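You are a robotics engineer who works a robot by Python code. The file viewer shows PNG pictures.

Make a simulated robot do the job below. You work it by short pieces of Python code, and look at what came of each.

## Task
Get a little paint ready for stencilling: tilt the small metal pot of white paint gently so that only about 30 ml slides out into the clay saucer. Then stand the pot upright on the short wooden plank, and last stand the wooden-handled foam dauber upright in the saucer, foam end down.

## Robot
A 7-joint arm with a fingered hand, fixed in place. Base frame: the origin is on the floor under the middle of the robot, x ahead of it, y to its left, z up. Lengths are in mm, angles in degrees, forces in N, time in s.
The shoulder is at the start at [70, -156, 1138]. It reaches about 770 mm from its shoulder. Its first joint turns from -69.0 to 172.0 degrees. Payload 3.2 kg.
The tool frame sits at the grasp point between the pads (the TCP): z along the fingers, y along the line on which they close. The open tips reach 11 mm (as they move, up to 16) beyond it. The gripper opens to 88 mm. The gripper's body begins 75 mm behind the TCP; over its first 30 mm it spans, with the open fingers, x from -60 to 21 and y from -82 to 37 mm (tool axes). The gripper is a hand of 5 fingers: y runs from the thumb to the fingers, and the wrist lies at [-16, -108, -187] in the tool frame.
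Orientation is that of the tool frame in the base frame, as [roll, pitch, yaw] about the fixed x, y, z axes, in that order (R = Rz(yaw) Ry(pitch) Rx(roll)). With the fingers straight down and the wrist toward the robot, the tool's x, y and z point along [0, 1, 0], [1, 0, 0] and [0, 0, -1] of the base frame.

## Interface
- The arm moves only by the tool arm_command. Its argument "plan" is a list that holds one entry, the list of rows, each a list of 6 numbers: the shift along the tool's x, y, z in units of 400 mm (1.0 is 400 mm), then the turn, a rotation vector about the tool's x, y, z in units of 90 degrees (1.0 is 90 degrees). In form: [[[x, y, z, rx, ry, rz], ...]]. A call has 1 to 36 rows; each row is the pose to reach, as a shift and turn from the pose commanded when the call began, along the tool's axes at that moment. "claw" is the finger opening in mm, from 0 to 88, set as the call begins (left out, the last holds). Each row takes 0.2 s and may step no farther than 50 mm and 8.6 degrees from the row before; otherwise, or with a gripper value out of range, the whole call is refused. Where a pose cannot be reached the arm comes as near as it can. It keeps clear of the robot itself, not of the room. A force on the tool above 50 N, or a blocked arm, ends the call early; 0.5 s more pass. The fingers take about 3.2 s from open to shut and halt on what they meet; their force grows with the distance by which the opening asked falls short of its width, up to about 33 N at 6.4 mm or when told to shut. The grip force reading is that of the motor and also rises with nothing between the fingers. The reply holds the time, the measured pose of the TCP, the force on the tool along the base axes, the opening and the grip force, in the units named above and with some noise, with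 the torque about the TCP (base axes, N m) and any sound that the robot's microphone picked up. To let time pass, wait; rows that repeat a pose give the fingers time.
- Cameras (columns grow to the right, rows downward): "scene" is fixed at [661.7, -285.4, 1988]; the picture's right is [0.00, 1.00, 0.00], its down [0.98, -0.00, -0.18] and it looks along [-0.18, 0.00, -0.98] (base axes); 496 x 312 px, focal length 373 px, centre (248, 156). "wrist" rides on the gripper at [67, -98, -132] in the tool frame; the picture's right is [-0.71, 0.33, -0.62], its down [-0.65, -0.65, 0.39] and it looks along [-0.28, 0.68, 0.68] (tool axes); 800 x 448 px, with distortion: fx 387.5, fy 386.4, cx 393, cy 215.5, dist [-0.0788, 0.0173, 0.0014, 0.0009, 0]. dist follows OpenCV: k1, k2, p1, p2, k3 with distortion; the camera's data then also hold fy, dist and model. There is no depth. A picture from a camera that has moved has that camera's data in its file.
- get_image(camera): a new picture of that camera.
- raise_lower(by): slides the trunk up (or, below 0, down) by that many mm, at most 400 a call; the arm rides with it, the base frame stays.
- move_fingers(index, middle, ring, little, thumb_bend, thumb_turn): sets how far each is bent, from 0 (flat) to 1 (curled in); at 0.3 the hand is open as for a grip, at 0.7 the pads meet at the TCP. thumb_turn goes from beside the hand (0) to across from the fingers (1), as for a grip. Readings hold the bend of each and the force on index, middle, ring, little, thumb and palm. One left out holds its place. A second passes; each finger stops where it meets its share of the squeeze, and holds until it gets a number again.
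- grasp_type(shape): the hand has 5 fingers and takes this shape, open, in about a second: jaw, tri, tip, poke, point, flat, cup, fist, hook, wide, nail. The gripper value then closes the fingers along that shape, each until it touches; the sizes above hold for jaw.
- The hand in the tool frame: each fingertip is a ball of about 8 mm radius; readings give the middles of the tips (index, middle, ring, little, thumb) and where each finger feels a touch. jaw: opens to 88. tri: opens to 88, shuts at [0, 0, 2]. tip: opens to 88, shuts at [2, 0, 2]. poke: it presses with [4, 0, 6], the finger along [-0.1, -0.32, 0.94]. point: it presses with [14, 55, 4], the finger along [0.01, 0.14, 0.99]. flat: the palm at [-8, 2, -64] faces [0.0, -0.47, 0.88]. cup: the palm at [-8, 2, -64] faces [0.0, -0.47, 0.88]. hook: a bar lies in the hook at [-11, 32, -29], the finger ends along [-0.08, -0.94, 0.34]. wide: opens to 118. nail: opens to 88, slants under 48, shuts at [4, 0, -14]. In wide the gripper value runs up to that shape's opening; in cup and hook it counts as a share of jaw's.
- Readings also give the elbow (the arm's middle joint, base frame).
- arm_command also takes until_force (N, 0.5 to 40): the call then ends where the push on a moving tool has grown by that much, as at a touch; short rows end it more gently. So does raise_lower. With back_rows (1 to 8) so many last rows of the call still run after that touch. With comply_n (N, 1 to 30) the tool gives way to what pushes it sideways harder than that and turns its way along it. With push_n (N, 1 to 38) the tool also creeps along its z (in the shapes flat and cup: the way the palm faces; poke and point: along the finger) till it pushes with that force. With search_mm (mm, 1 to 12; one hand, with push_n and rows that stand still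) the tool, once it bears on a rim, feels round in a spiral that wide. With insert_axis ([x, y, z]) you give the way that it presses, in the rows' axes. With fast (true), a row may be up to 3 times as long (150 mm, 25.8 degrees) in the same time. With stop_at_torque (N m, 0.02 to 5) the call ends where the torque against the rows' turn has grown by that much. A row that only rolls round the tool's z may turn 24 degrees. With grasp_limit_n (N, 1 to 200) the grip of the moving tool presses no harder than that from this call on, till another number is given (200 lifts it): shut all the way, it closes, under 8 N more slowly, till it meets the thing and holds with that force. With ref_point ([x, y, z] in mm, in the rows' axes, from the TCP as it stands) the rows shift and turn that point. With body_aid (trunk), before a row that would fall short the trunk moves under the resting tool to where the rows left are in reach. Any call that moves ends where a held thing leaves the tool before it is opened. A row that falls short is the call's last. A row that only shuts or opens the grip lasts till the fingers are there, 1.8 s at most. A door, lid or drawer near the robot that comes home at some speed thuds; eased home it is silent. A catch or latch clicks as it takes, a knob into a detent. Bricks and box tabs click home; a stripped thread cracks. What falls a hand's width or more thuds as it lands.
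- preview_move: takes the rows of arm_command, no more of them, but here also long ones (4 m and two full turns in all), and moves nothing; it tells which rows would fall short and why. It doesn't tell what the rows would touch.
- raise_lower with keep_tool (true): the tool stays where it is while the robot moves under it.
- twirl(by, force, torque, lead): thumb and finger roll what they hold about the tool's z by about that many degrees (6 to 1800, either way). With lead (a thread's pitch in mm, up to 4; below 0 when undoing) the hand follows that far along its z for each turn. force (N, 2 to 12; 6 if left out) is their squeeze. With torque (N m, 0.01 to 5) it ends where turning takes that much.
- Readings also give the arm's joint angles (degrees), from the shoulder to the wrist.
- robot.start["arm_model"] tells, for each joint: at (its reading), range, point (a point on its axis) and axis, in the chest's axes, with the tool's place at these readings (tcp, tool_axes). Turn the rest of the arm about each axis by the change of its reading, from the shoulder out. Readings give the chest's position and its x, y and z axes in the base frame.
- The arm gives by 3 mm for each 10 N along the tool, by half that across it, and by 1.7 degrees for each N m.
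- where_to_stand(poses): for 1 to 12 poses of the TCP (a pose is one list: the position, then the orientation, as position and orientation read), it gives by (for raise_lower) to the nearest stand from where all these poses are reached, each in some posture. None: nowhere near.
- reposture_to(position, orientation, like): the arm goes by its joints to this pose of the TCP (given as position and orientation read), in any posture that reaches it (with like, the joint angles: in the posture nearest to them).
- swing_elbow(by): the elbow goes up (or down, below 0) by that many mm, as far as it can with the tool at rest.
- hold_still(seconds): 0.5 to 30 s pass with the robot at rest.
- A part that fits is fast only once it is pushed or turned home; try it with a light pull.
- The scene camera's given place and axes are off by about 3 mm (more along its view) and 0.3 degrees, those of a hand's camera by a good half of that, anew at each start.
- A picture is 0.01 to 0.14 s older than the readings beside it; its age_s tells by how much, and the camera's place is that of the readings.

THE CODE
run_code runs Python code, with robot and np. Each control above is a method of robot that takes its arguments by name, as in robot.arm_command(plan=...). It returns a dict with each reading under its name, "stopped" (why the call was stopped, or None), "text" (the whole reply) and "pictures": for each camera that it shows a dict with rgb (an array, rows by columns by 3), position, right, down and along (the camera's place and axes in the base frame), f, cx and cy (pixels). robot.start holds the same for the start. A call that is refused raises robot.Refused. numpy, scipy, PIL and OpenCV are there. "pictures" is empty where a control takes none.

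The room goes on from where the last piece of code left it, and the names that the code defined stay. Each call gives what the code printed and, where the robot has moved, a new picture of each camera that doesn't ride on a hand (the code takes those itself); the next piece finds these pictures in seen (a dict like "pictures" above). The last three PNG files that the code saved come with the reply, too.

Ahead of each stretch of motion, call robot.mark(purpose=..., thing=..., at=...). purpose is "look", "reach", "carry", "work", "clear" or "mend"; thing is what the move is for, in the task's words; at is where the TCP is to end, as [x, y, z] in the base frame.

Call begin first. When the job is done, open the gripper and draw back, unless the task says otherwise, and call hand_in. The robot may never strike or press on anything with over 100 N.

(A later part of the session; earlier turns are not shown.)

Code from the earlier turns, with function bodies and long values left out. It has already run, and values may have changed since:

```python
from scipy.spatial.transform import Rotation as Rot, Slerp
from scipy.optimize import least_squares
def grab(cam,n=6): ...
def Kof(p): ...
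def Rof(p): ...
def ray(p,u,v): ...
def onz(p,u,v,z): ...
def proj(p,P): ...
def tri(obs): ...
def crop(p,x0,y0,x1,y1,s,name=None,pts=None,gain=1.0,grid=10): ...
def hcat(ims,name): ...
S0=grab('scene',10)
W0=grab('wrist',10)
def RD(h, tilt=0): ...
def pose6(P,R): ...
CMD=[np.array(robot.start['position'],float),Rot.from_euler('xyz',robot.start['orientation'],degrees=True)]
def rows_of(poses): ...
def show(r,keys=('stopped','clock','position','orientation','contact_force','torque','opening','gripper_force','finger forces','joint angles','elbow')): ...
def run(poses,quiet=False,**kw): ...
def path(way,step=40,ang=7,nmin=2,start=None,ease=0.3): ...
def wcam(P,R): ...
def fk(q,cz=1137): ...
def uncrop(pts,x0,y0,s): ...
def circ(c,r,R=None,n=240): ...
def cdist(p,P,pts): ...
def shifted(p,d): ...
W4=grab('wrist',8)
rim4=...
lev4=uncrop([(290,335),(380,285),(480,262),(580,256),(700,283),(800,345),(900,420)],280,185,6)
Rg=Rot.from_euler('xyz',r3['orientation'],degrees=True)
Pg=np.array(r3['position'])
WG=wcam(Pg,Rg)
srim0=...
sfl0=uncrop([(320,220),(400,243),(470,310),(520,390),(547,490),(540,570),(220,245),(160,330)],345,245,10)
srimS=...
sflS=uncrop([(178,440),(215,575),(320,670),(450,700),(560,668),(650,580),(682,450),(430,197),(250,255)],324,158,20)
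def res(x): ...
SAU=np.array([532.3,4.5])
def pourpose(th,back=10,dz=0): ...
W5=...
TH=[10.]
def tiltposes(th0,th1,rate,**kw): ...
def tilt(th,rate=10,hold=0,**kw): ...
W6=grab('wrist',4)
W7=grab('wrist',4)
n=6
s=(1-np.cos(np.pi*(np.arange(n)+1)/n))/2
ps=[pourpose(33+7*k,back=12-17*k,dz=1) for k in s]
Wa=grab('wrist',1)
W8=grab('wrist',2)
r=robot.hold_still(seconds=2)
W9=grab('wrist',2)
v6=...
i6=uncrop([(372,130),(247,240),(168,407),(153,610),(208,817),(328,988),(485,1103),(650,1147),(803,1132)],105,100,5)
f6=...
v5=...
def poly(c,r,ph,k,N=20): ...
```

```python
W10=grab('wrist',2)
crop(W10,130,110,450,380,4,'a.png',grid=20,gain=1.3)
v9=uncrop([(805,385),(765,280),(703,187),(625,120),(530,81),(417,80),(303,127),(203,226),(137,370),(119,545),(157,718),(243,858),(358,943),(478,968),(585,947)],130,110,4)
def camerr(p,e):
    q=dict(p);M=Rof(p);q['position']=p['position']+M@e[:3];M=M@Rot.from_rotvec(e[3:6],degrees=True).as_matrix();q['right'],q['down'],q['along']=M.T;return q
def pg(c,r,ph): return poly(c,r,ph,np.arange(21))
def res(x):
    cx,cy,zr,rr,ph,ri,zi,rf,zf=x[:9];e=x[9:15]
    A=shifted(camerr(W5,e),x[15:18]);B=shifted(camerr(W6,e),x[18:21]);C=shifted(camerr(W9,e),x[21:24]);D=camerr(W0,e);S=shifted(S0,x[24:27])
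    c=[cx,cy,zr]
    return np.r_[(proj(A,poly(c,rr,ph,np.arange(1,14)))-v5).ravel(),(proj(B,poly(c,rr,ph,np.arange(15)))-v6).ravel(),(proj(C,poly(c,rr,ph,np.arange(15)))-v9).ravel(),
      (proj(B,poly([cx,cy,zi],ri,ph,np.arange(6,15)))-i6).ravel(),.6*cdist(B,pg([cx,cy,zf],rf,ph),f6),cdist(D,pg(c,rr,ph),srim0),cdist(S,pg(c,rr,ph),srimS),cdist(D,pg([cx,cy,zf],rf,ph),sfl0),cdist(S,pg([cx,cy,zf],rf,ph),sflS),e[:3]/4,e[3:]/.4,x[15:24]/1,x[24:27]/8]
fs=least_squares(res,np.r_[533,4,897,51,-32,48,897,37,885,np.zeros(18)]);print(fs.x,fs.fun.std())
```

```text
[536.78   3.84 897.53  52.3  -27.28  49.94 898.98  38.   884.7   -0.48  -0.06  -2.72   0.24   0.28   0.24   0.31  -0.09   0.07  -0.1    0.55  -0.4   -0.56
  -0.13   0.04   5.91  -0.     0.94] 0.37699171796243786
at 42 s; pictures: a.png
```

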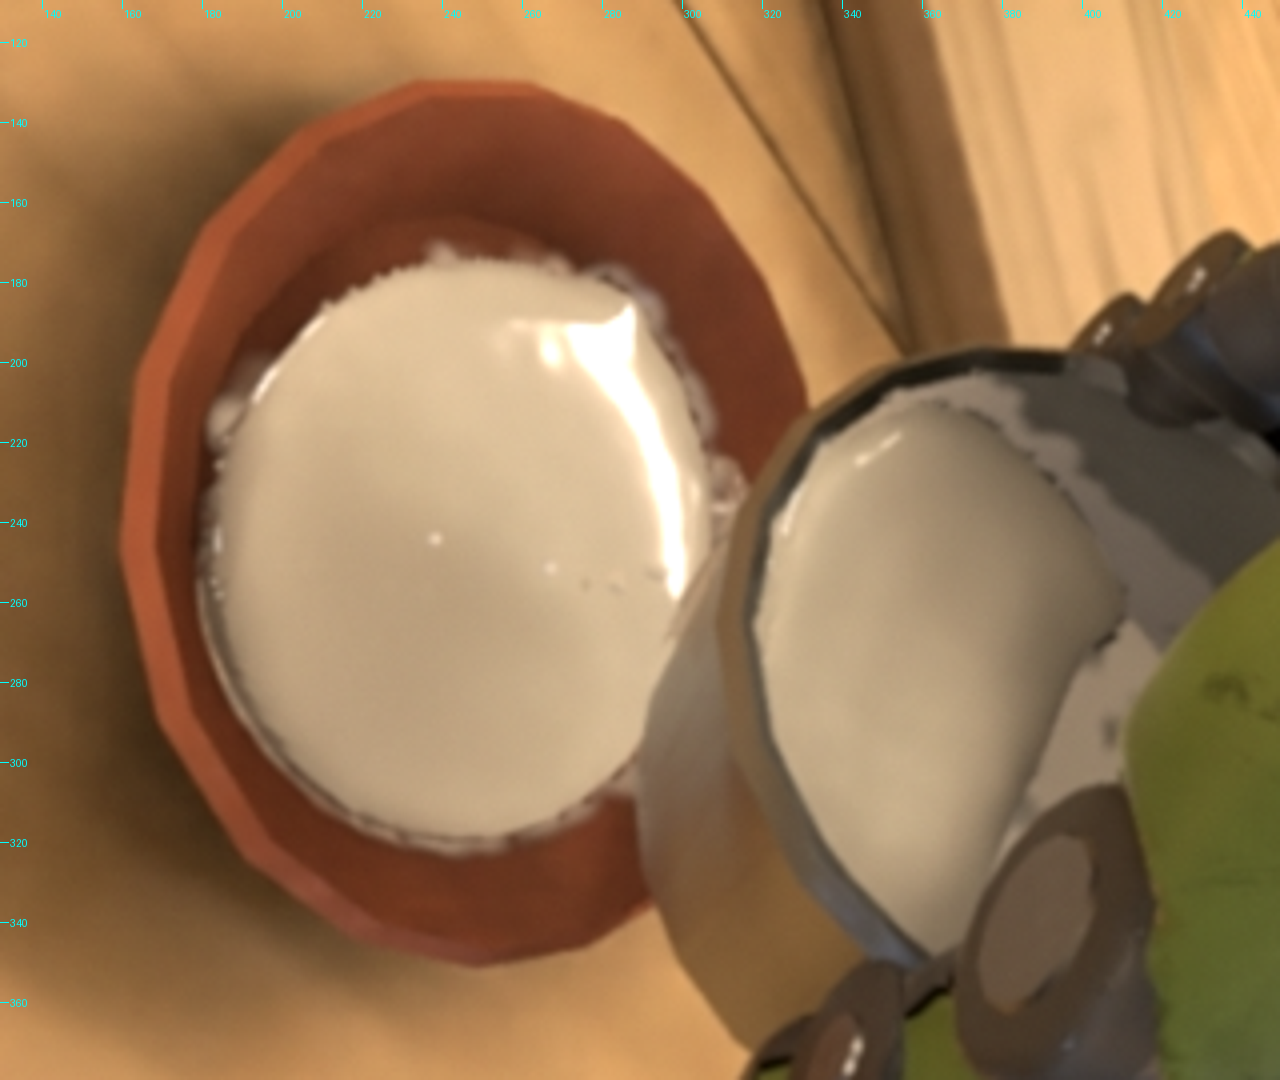

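```python
W11=grab('wrist',3)
crop(W11,130,110,450,380,4,'a.png',grid=20,gain=1.3)
E=fs.x[9:15]
WGe=camerr(WG,E)
pv=uncrop([(545,68),(412,100),(290,188),(206,322),(172,495),(200,688),(303,882)],280,185,6)
pi_=uncrop([(570,111),(440,148),(328,235),(260,355),(237,497),(262,662),(342,828),(470,962)],280,185,6)
pb=uncrop([(80,605),(57,725),(72,862),(125,998),(215,1120)],280,185,6)
for v,z in((pv,917),(pi_,917),(pb,881)):
    q=np.array([onz(WGe,*p,z)[:2]-[464.5,-635] for p in v]);print(np.degrees(np.arctan2(q[:,1],q[:,0])))
fl=uncrop([(1128,620),(1160,655)],130,110,4)
def pol(c,r,ph,k,R,dz=0): return np.array(c)+R.apply(poly([0,0,dz],r,ph,k))
def res(x,rr):
    cx,cy,zr,ph,ri,di,h,dl,a,b,H=x;R=Rot.from_rotvec([a,b,0],degrees=True);c=[cx,cy,zr]
    return np.r_[(proj(WGe,pol(c,rr,ph,np.arange(7),R))-pv).ravel(),.5*(proj(WGe,pol(c,ri,ph,np.arange(8),R,di))-pi_).ravel(),cdist(WGe,pol(c,rr,ph,np.arange(21),R,-h),pb),cdist(WGe,pol(c,ri,ph,np.arange(21),R,-dl),lev4),cdist(WGe,pol(c,ri,ph,np.arange(21),R,-H),fl),cdist(WGe,pol(c,rr,ph,np.arange(21),R),rim4[-2:]),a/1,b/1]
for rr in (40,41):
    fp=least_squares(res,[464,-635,918,-20,37,0,37,21,0,0,35],args=(rr,));print(rr,fp.x,fp.fun.std(),Rg.inv().apply(fp.x[:3]-Pg))
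cx,cy,zr,ph,ri,di,h,dl,a,b,H=fp.x;R=Rot.from_rotvec([a,b,0],degrees=True);c=[cx,cy,zr];k=np.arange(20)
pts=np.concatenate([proj(WGe,pol(c,r_,ph,k,R,d_)) for r_,d_ in((41,0),(ri,di),(41,-h),(ri,-dl),(ri,-H))])
hcat([crop(W4,280,185,470,385,4,grid=20,gain=1.3,pts=pts),crop(W11,280,185,470,385,4,grid=20,gain=1.5,pts=pts)],'b.png')
```

```text
[-12.16   4.42  22.73  40.9   59.09  76.89  95.15]
[-12.91   5.36  24.48  41.98  58.51  75.73  93.13 110.05]
[ 47.06  60.9   75.39  89.87 104.47]
40 [ 464.54 -631.06  922.94  -12.17   36.13   -0.41   38.87   21.82   -1.43   -0.09   38.33] 0.6718637533614494 [  4.47  -7.09 -22.4 ]
41 [ 465.07 -633.43  919.82  -12.17   37.04   -0.42   39.84   22.37   -1.43   -0.09   39.29] 0.6718637574431245 [  2.89  -4.77 -19.61]
at 45 s; pictures: a.png, b.png
```

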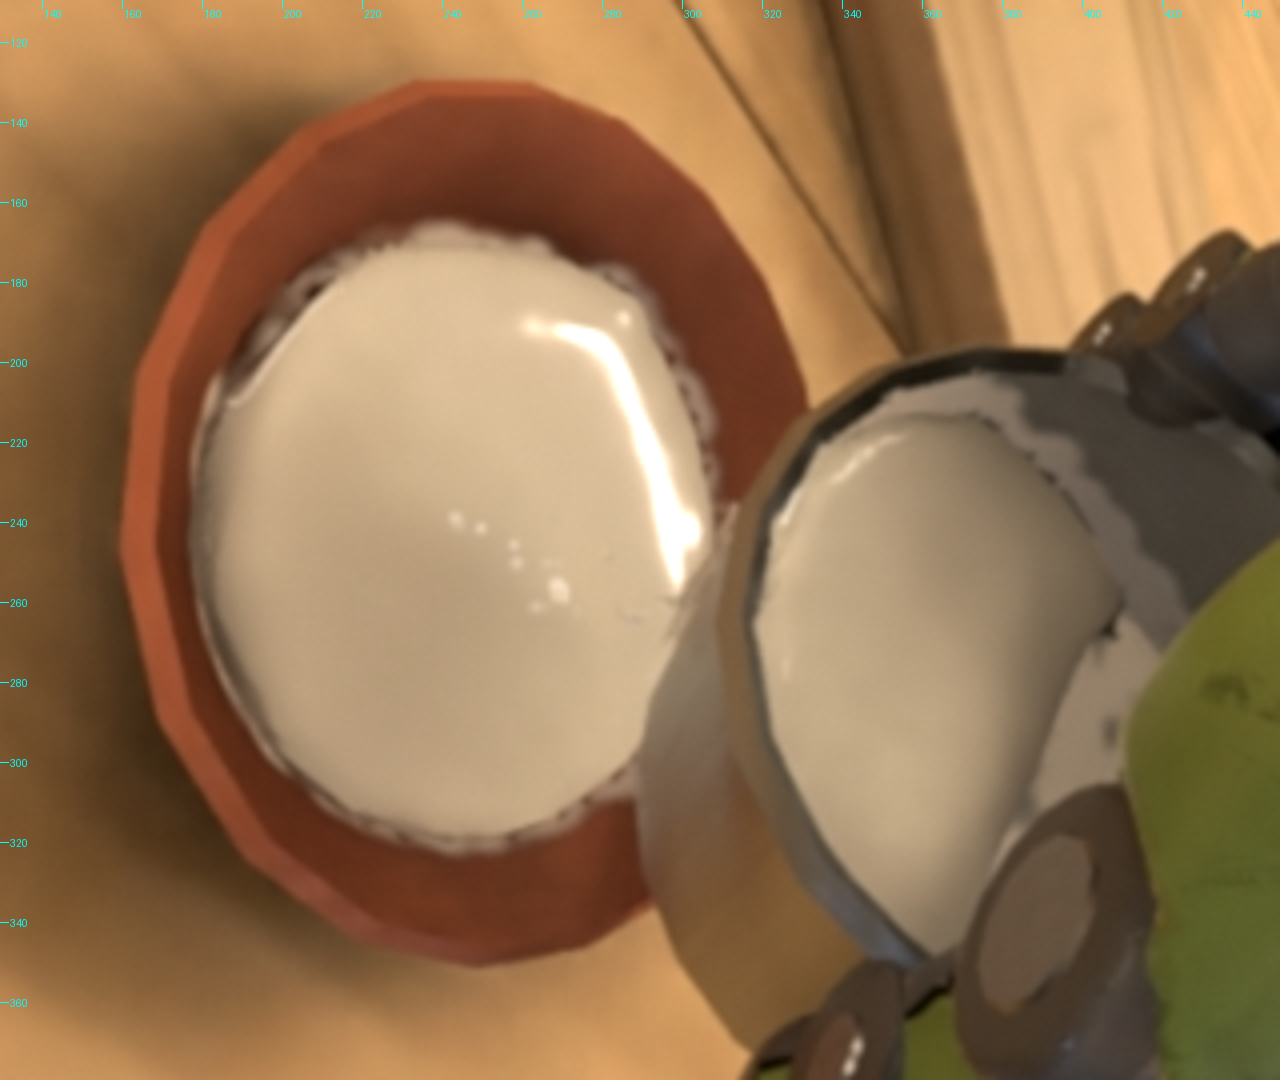

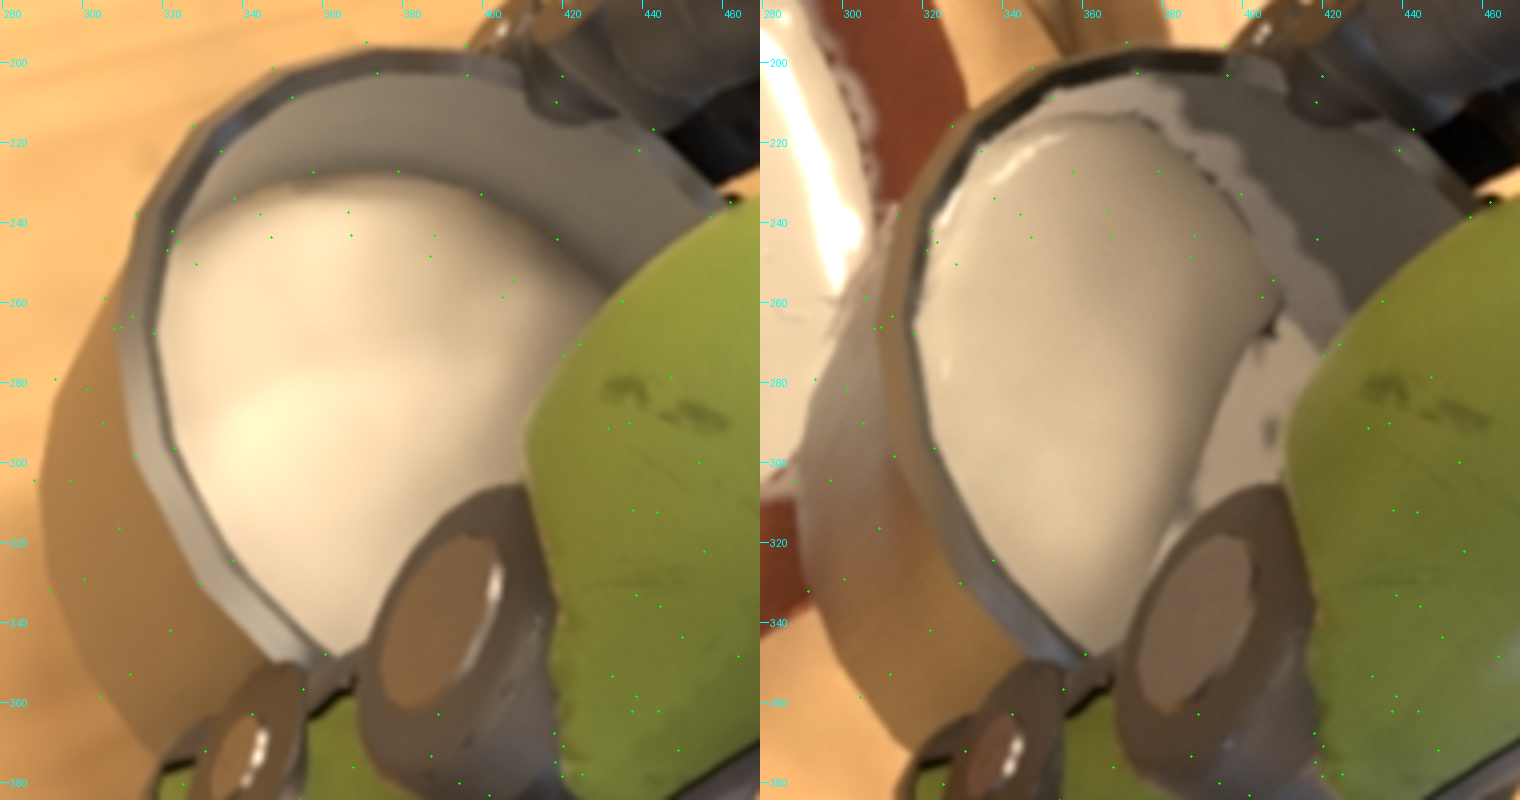

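```python
r=tilt(46.3,rate=7,back=-5,dz=1)
r=robot.hold_still(seconds=4);print(r['clock'],r['mean force'],r['orientation'],r['position'])
W12=grab('wrist',2)
scx,scy,szr,srr,sph,sri,szi,srf,szf=fs.x[:9]
def sV(d):
    r1=srf+(sri-srf)*d/(szi-szf);return r1,0.9836*np.pi*d*(srf**2+srf*r1+r1**2)/3000
from scipy.optimize import brentq
def sring(V):
    d=brentq(lambda d:sV(d)[1]-V,0,20);return poly([scx,scy,szf+d],sV(d)[0],sph,np.arange(20))
def sview(W,name):
    We=camerr(W,E)
    pts=np.concatenate([proj(We,poly([scx,scy,szr],srr,sph,np.arange(20)))]+[proj(We,sring(V)) for V in (0.01,20,30,40)])
    crop(W,130,90,450,370,4,name,grid=20,gain=1.3,pts=pts)
sview(W11,'a.png');sview(W12,'b.png')
```

```text
{'stopped': None, 'clock': 46.4, 'position': [533.2, -28.8, 948.7], 'orientation': [180.0, 31.4, 84.8], 'contact_force': [0.0, 0.0, -2.2], 'torque': [-0.03, -0.01, 0.01], 'opening': 77.9, 'gripper_force': 16.0, 'finger forces': [12.9, 6.2, 0.0, 0.0, 18.6, 0.0], 'joint angles': [116.1, 12.0, 57.9, 92.3, 72.3, 84.7, -106.2], 'elbow': [300.5, -181.2, 1231.1]}
mean None
50.4 [0.13, 0.03, -1.66] [180.0, 31.3, 84.8] [533.2, -28.6, 948.4]
at 51 s; pictures: scene, a.png, b.png
```

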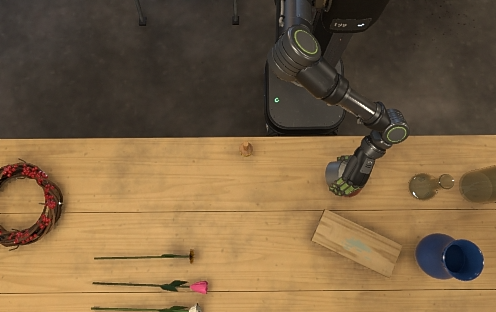

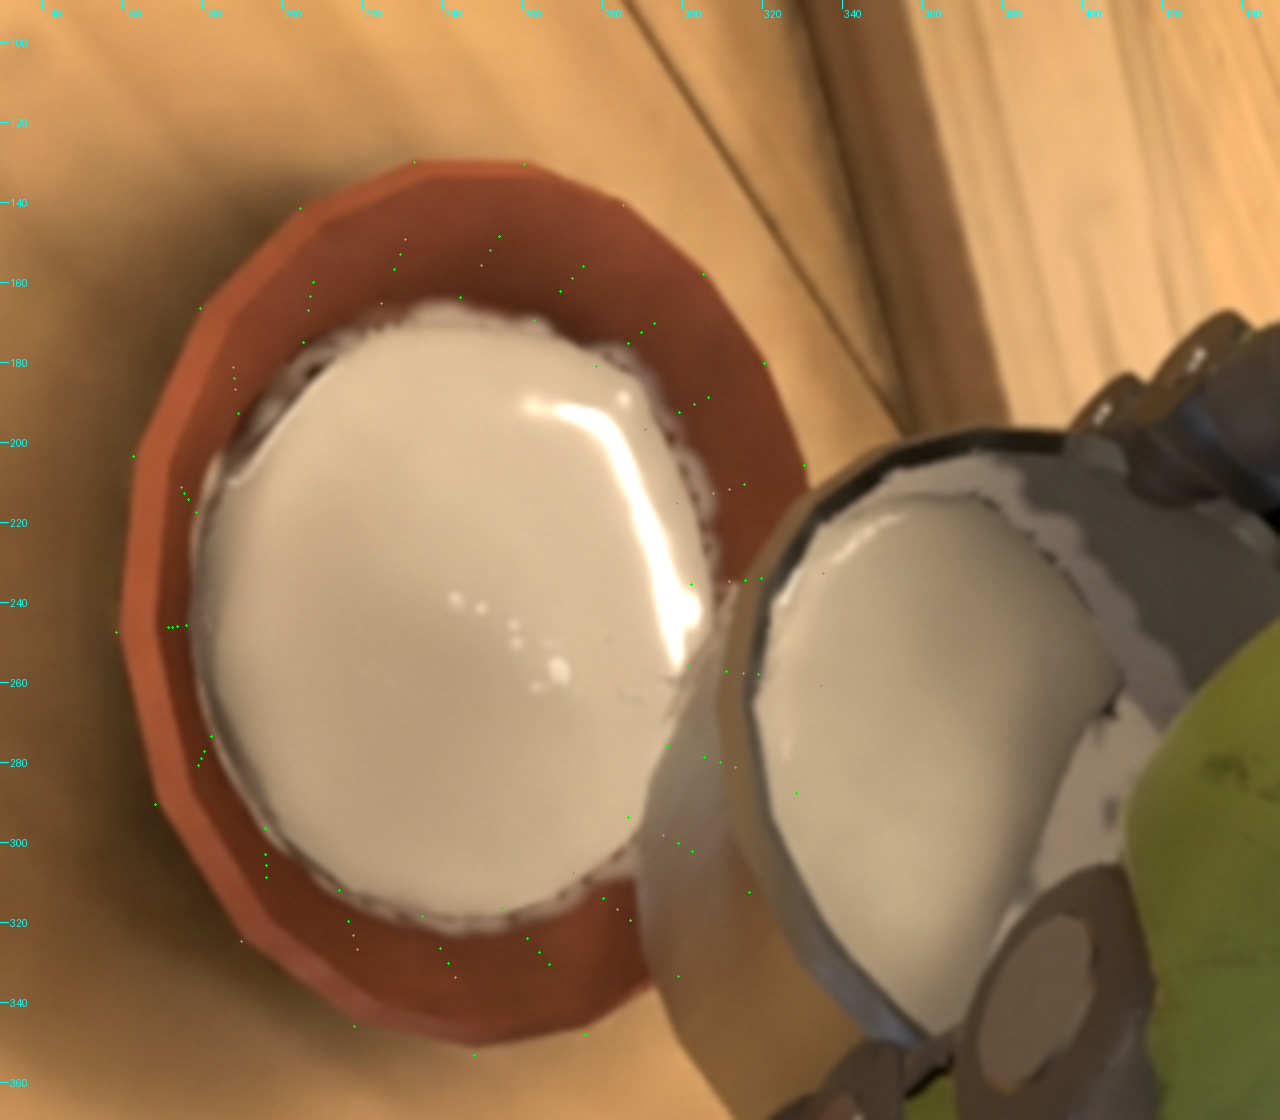

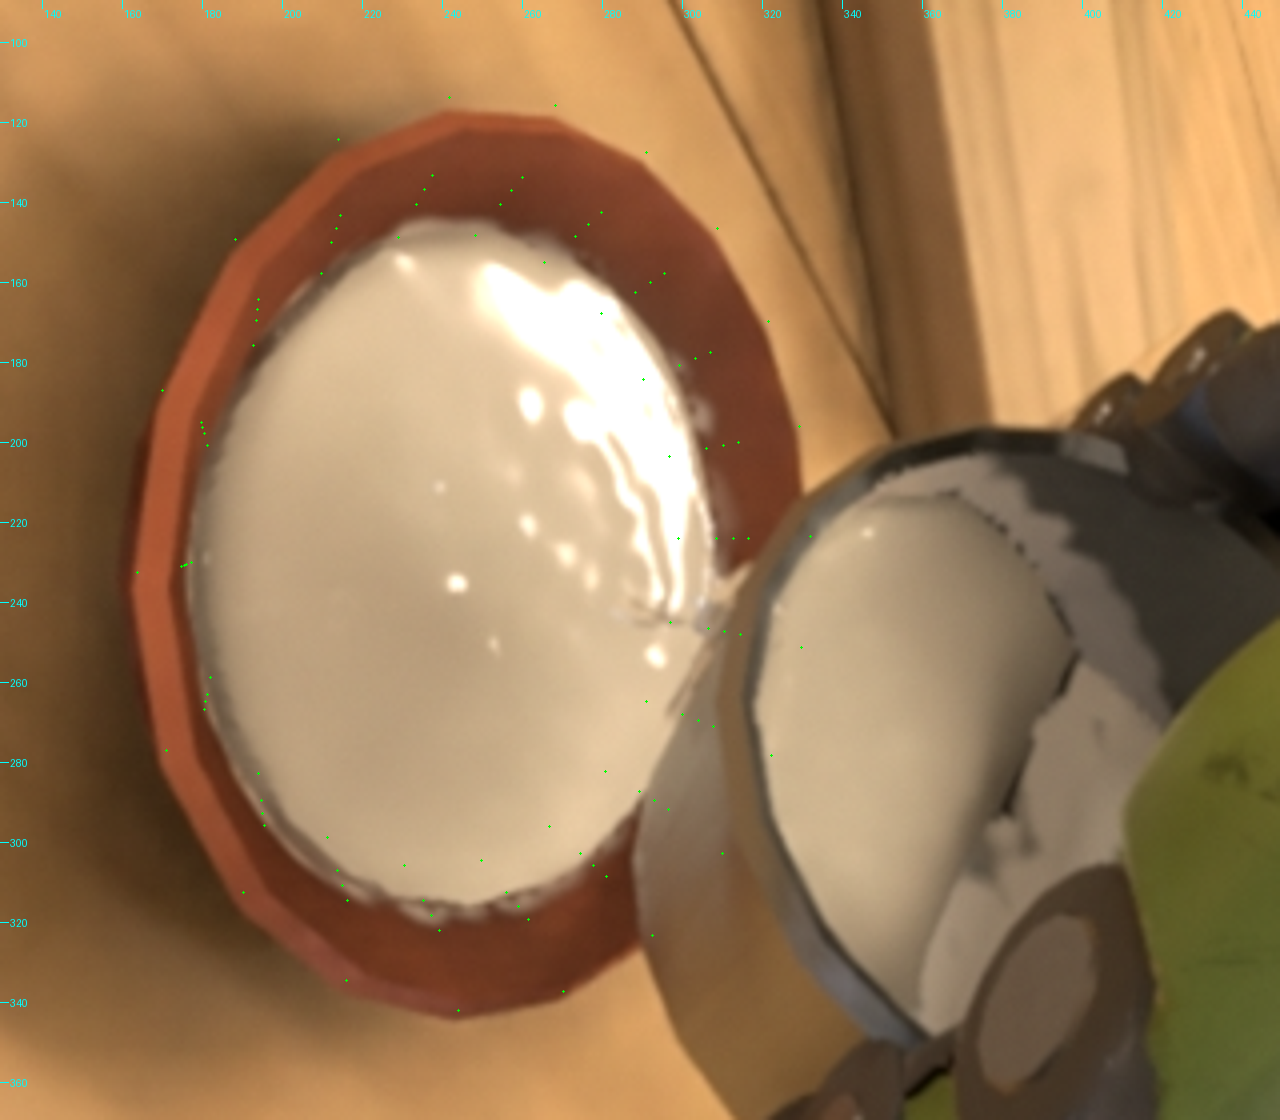

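```python
W13=grab('wrist',2)
sview(W13,'a.png')
cx,cy,zr,ph,ri,di,h,dl,a,b,H=fp.x;Rp=Rot.from_rotvec([a,b,0],degrees=True);cp=np.array([cx,cy,zr]);npot=Rp.apply([0,0,1])
def onfloor(uv):
    d=ray(WGe,*uv);o=WGe['position'];t=((cp-H*npot-o)@npot)/(d@npot);return o+t*d
def onwall(uv):
    d=Rp.inv().apply(ray(WGe,*uv));o=Rp.inv().apply(WGe['position']-cp);A=d[:2]@d[:2];B=2*o[:2]@d[:2];C=o[:2]@o[:2]-(ri*.993)**2
    t=(-B+np.sqrt(B*B-4*A*C))/2/A;return cp+Rp.apply(o+t*d)
gx,gy=np.meshgrid(np.arange(-40,40,.25),np.arange(-40,40,.25));m=gx**2+gy**2<(ri*.9918)**2
def cap(ori,head):
    Rn=Rot.from_euler('xyz',ori,degrees=True);g=Rp.inv().apply(Rg.apply(Rn.inv().apply([0,0,1])))
    lip=-np.hypot(g[0],g[1])*ri+di*g[2]
    z=(lip+head-g[0]*gx[m]-g[1]*gy[m])/g[2]
    return np.clip(z+H,0,None).sum()*.0625/1000,g,lip
for ori in ([179.9,18,84.8],[180,24.9,84.7],[180,31.3,84.8]):
    print(ori,[round(cap(ori,hd)[0],1) for hd in (0,1,2,3)],np.degrees(np.arccos(cap(ori,0)[1][2])))
for ori,fpts,wpts in (([180,24.9,84.7],[(1085,730),(1050,800),(1025,880),(1000,930)],[(930,494),(1000,515),(1070,580),(1115,670)]),([180,31.3,84.8],[(1060,690),(1025,750),(1000,815),(945,890),(920,980)],[(930,498),(990,515),(1040,575),(1070,640)])):
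    _,g,lip=cap(ori,0)
    print([round(Rp.inv().apply(onfloor(p)-cp)@g-lip,1) for p in uncrop(fpts,130,90,4)],[round(Rp.inv().apply(onwall(p)-cp)@g-lip,1) for p in uncrop(wpts,130,90,4)])
print([round(onwall(p)[2]-cp[2],1) for p in lev4])
```

```text
[179.9, 18, 84.8] [np.float64(62.1), np.float64(66.5), np.float64(70.9), np.float64(75.5)] 33.92611161163826
[180, 24.9, 84.7] [np.float64(45.1), np.float64(48.7), np.float64(52.5), np.float64(56.5)] 40.8120034368545
[180, 31.3, 84.8] [np.float64(33.3), np.float64(36.4), np.float64(39.6), np.float64(43.0)] 47.205815255797226
[np.float64(-0.8), np.float64(-1.5), np.float64(-1.1), np.float64(-1.5)] [np.float64(0.5), np.float64(1.7), np.float64(2.5), np.float64(1.8)]
[np.float64(1.7), np.float64(0.7), np.float64(0.9), np.float64(-1.1), np.float64(-0.0)] [np.float64(1.2), np.float64(3.2), np.float64(3.2), np.float64(2.6)]
[np.float64(-20.0), np.float64(-21.8), np.float64(-22.5), np.float64(-21.6), np.float64(-21.3), np.float64(-22.5), np.float64(-21.7)]
at 54 s; pictures: a.png
```

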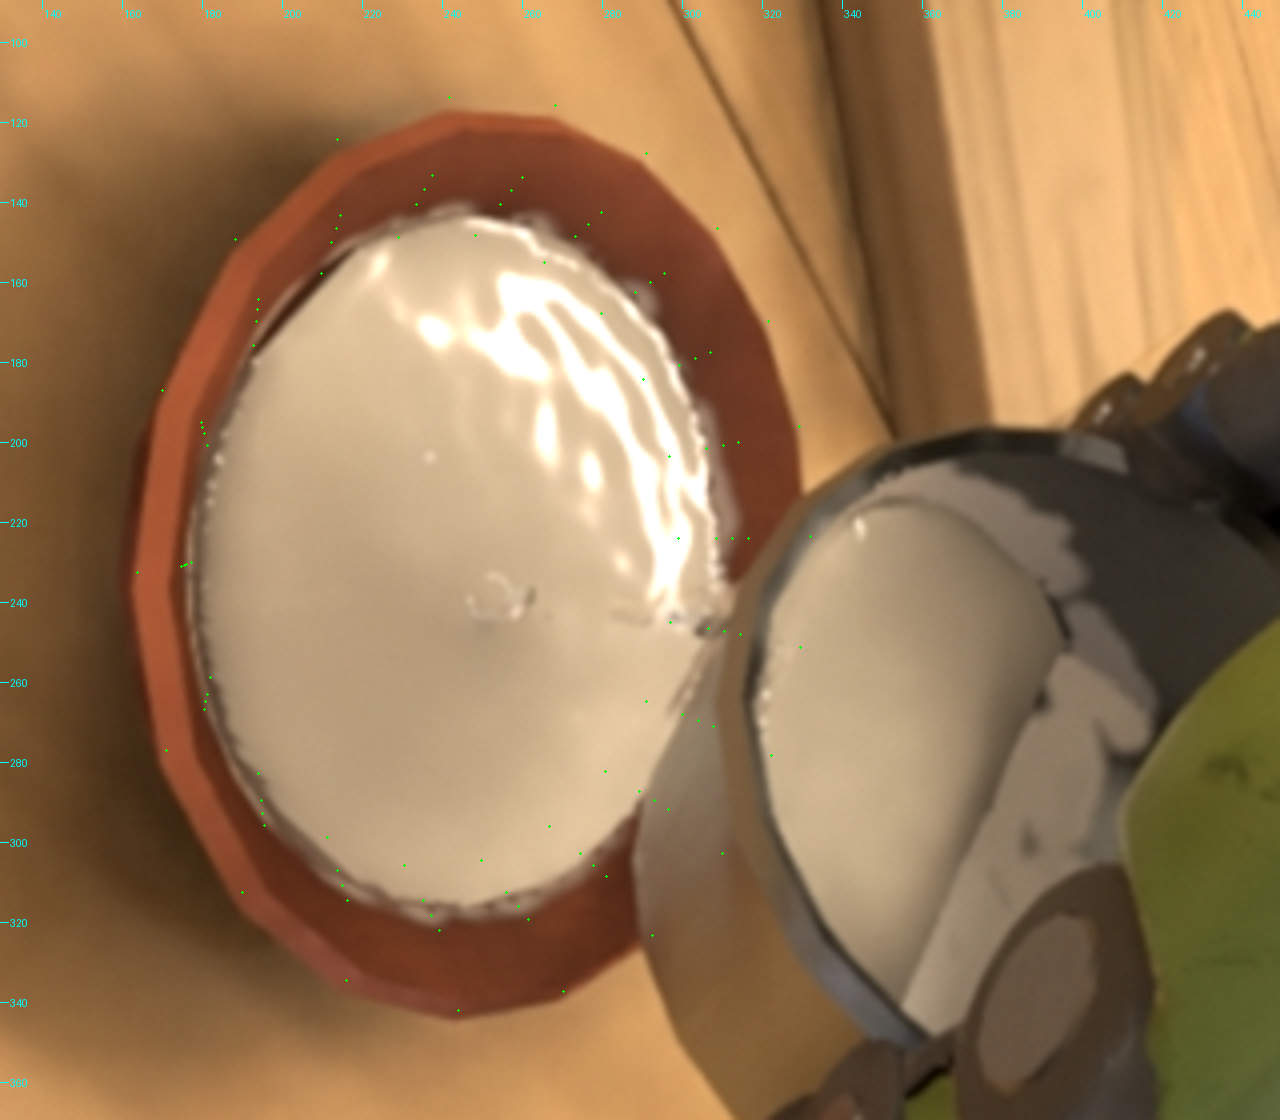

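```python
r=tilt(0,rate=22,back=-5,dz=3)
r=robot.hold_still(seconds=2);print(r['clock'],r['mean force'],r['orientation'],r['position'])
W14=grab('wrist',3)
crop(W14,150,140,480,430,4,'a.png',grid=20,gain=1.3)
```

```text
{'stopped': None, 'clock': 56.5, 'position': [533.5, -25.9, 931.4], 'orientation': [180.0, -14.9, 85.1], 'contact_force': [-0.1, -0.4, -1.0], 'torque': [0.02, 0.0, 0.01], 'opening': 77.9, 'gripper_force': 15.9, 'finger forces': [12.6, 6.5, 0.0, 0.1, 19.0, 0.1], 'joint angles': [110.9, 46.4, 61.5, 111.7, 61.7, 49.8, -91.1], 'elbow': [252.8, -316.7, 1195.1]}
mean None
58.5 [0.06, -0.01, -1.57] [180.0, -14.9, 85.1] [533.4, -25.7, 931.6]
at 58 s; pictures: scene, a.png
```

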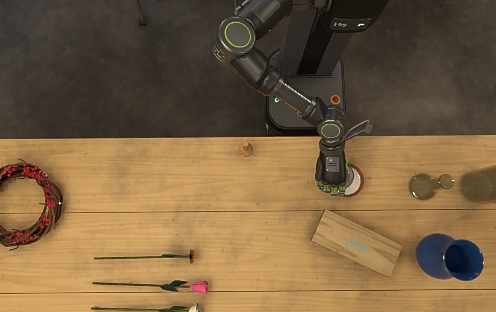

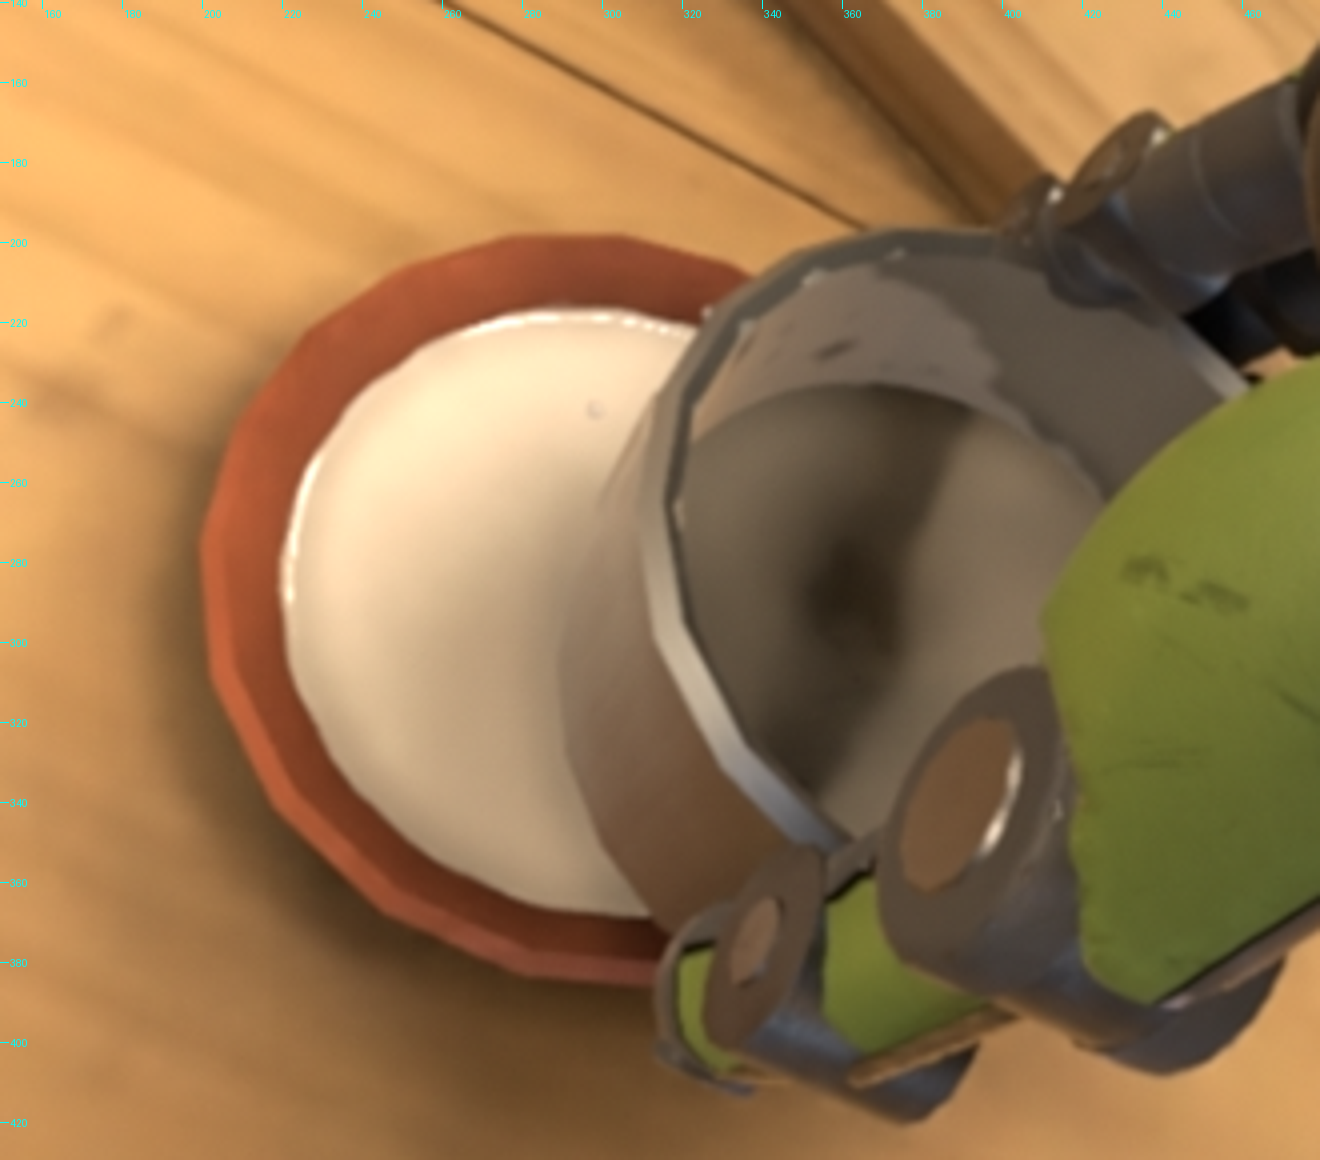

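```python
W15=grab('wrist',8)
lev14=uncrop([(720,420),(770,395),(850,382),(920,390),(990,415),(1050,455),(1095,495)],150,140,4)
print([round(onwall(p)[2]-cp[2],1) for p in lev14])
v14=uncrop([(725,262),(620,235),(508,235),(400,267),(308,330),(237,425),(200,545),(212,678),(277,808),(385,913),(525,977)],150,140,4)
e14=uncrop([(680,320),(600,308),(520,313),(440,338),(370,385),(315,452),(285,525),(280,600),(295,675),(340,770),(420,855),(520,903),(630,917)],150,140,4)
We=camerr(W14,E)
q=np.array([onz(We,*p,szr)[:2]-[scx,scy] for p in v14]);kk=np.round((np.degrees(np.arctan2(q[:,1],q[:,0]))-sph)/18);print(kk)
f=least_squares(lambda x:np.r_[(proj(camerr(We,x),poly([scx,scy,szr],srr,sph,kk))-v14).ravel(),x[:3]/2,x[3:]/.3],np.zeros(6));print(f.x,f.fun.std())
We=camerr(We,f.x)
ds=[brentq(lambda d:cdist(We,pg([scx,scy,szf+d],sV(d)[0],sph),[p])[0],-8,14) for p in e14];print(np.array(ds),np.array([sV(d)[1] for d in ds]))
f=least_squares(lambda x:cdist(We,pg([scx,scy,szf+x[0]],x[1],sph),e14),[5,42]);print(f.x,f.fun.std())
hcat([crop(W4,300,185,450,300,5,grid=10,gain=1.3),crop(W15,300,185,450,300,5,grid=10,gain=2.2)],'a.png')
pts=np.concatenate([proj(We,poly([scx,scy,szr],srr,sph,np.arange(20)))]+[proj(We,sring(V)) for V in (0.01,20,30,40)])
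crop(W15,190,185,390,395,5,'b.png',grid=20,gain=1.3,pts=pts)
```

```text
[np.float64(-29.4), np.float64(-29.4), np.float64(-29.9), np.float64(-30.0), np.float64(-30.1), np.float64(-30.5), np.float64(-30.3)]
[ 2.  3.  4.  5.  6.  7.  8.  9. 10. 11. -8.]
[-0.62 -0.05 -0.95 -0.06  0.12  0.16] 0.34165779929367723
[6.99 6.61 6.35 6.46 6.5  6.64 6.92 6.45 5.47 5.84 6.67 6.6  6.11] [36.22 34.02 32.5  33.11 33.32 34.16 35.8  33.07 27.44 29.56 34.37 33.92 31.12]
[ 6.94 43.38] 0.5842218184020952
at 58 s; pictures: a.png, b.png
```

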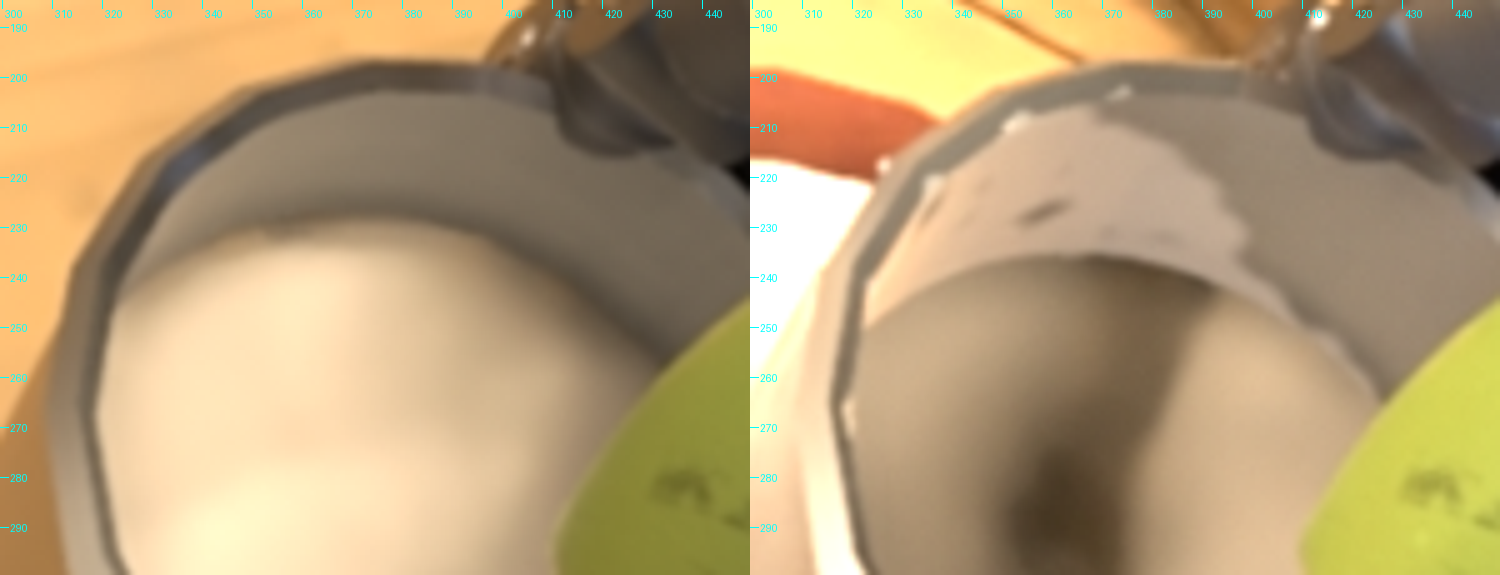

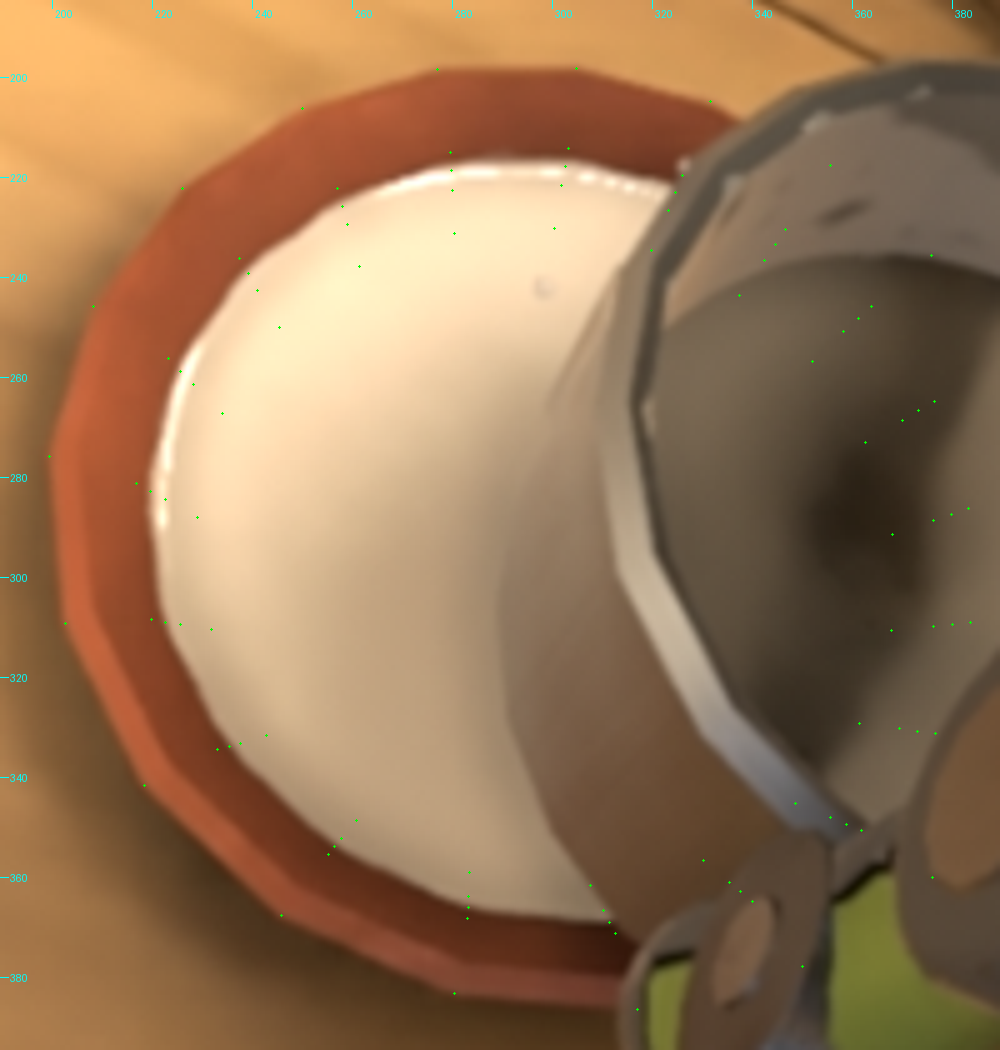

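```python
Se=shifted(S0,fs.x[24:27])
c6=uncrop([(930,375)],150,100,4)[0]
print(tri([(Se,324.7,208.7),(camerr(W6,E),*c6)]))
print(tri([(Se,401.8,245),(camerr(W0,E),362,146.3)]),tri([(Se,389.7,277.3),(camerr(W0,E),396.5,138)]))
PL=np.array([onz(Se,*uv,900) for uv in [(324.7,208.7),(401.8,245),(389.7,277.3),(311.3,239.7)]]);print(PL)
e0=(PL[0]+PL[3])/2;e1=(PL[1]+PL[2])/2;dv=(e1-e0)/np.linalg.norm(e1-e0)
BOT=Rg.inv().apply(np.array([465,-635,880.5])-Pg)
for s_ in (70,80,90,100):
    c=e0+dv*s_;R=RD(-17,-15);P=c-R.apply(BOT)
    pp=path([(CMD[0]+[45,0,18],RD(-8,-15)),(P+[-18,0,32],R),(P+[0,0,12],R)],step=25)+[(P,R)]
    print(s_,c,P,len(pp),robot.preview_move(plan=[rows_of(pp)])['text'][:200],robot.where_to_stand(poses=[pose6(P,R)])['text'])
```

```text
(array([622.37, -63.32, 900.85]), [array([0.1, 0. ]), array([0. , 0.3])])
(array([725.63, 151.61, 902.71]), [array([0.4, 0.2]), array([0.1, 0.6])]) (array([812.86, 109.81, 902.22]), [array([-0.1, -0. ]), array([-0. , -0.1])])
[[ 622.2   -63.31  900.  ]
 [ 725.33  151.7   900.  ]
 [ 813.28  110.87  900.  ]
 [ 709.62 -105.12  900.  ]]
70 [696.19 -21.1  900.  ] [700.17 -18.85 919.62] 11 every row is in reach
fingertips at the last pose, as now bent (base frame): [[747.0, -24.0, 922.0], [738.0, -40.0, 914.0], [728.0, -55.0, 913.0], [722.0, -74.0, 923.0], [653.0, -4.0, 918.0]] by: 0.0
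80 [700.52 -12.09 900.  ] [704.49  -9.84 919.62] 11 every row is in reach
fingertips at the last pose, as now bent (base frame): [[751.0, -15.0, 922.0], [742.0, -31.0, 914.0], [732.0, -46.0, 913.0], [726.0, -65.0, 923.0], [658.0, 5.0, 918.0]] by: None
90 [704.84  -3.07 900.  ] [708.82  -0.82 919.62] 12 every row is in reach
fingertips at the last pose, as now bent (base frame): [[755.0, -6.0, 922.0], [746.0, -22.0, 913.0], [736.0, -37.0, 913.0], [731.0, -56.0, 923.0], [662.0, 14.0, 918.0]] by: None
100 [709.17   5.94 900.  ] [713.14   8.19 919.62] 12 every row is in reach
fingertips at the last pose, as now bent (base frame): [[760.0, 3.0, 922.0], [751.0, -13.0, 914.0], [741.0, -28.0, 913.0], [735.0, -47.0, 923.0], [666.0, 23.0, 918.0]] by: None
at 58 s; pictures: scene
```

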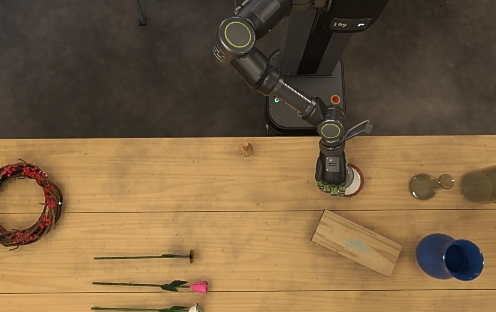

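```python
c=e0+dv*72;RP=RD(-17,-15);PP=c-RP.apply(BOT)
pp=path([(CMD[0]+[45,0,18],RD(-8,-15)),(PP+[-22,0,30],RP),(PP+[0,0,12],RP)],step=22)
robot.mark(purpose='carry',thing='small metal pot onto the short wooden plank',at=[float(v) for v in PP])
r=run(pp)
W16=grab('wrist',4);S16=grab('scene',4)
We=camerr(W16,E)
edge=np.concatenate([np.linspace(PL[i],PL[(i+1)%4],25) for i in range(4)])
crop(W16,100,0,600,448,2,'a.png',grid=50,gain=1.2,pts=np.r_[proj(We,edge),proj(We,circ(c,40,n=40))])
crop(S16,290,150,420,290,7,'b.png',pts=proj(Se,circ(c+[0,0,12],40,n=40)))
```

```text
{'stopped': None, 'clock': 61.0, 'position': [701.6, -16.9, 930.0], 'orientation': [-180.0, -15.4, 72.9], 'contact_force': [-0.1, -0.5, -1.7], 'torque': [0.02, 0.01, 0.04], 'opening': 77.4, 'gripper_force': 16.2, 'finger forces': [11.8, 5.5, 0.1, 0.1, 17.2, 0.0], 'joint angles': [97.7, 14.6, 67.0, 52.5, 81.2, 46.6, -109.8], 'elbow': [317.8, -193.3, 1160.9]}
at 61 s; pictures: scene, a.png, b.png
```

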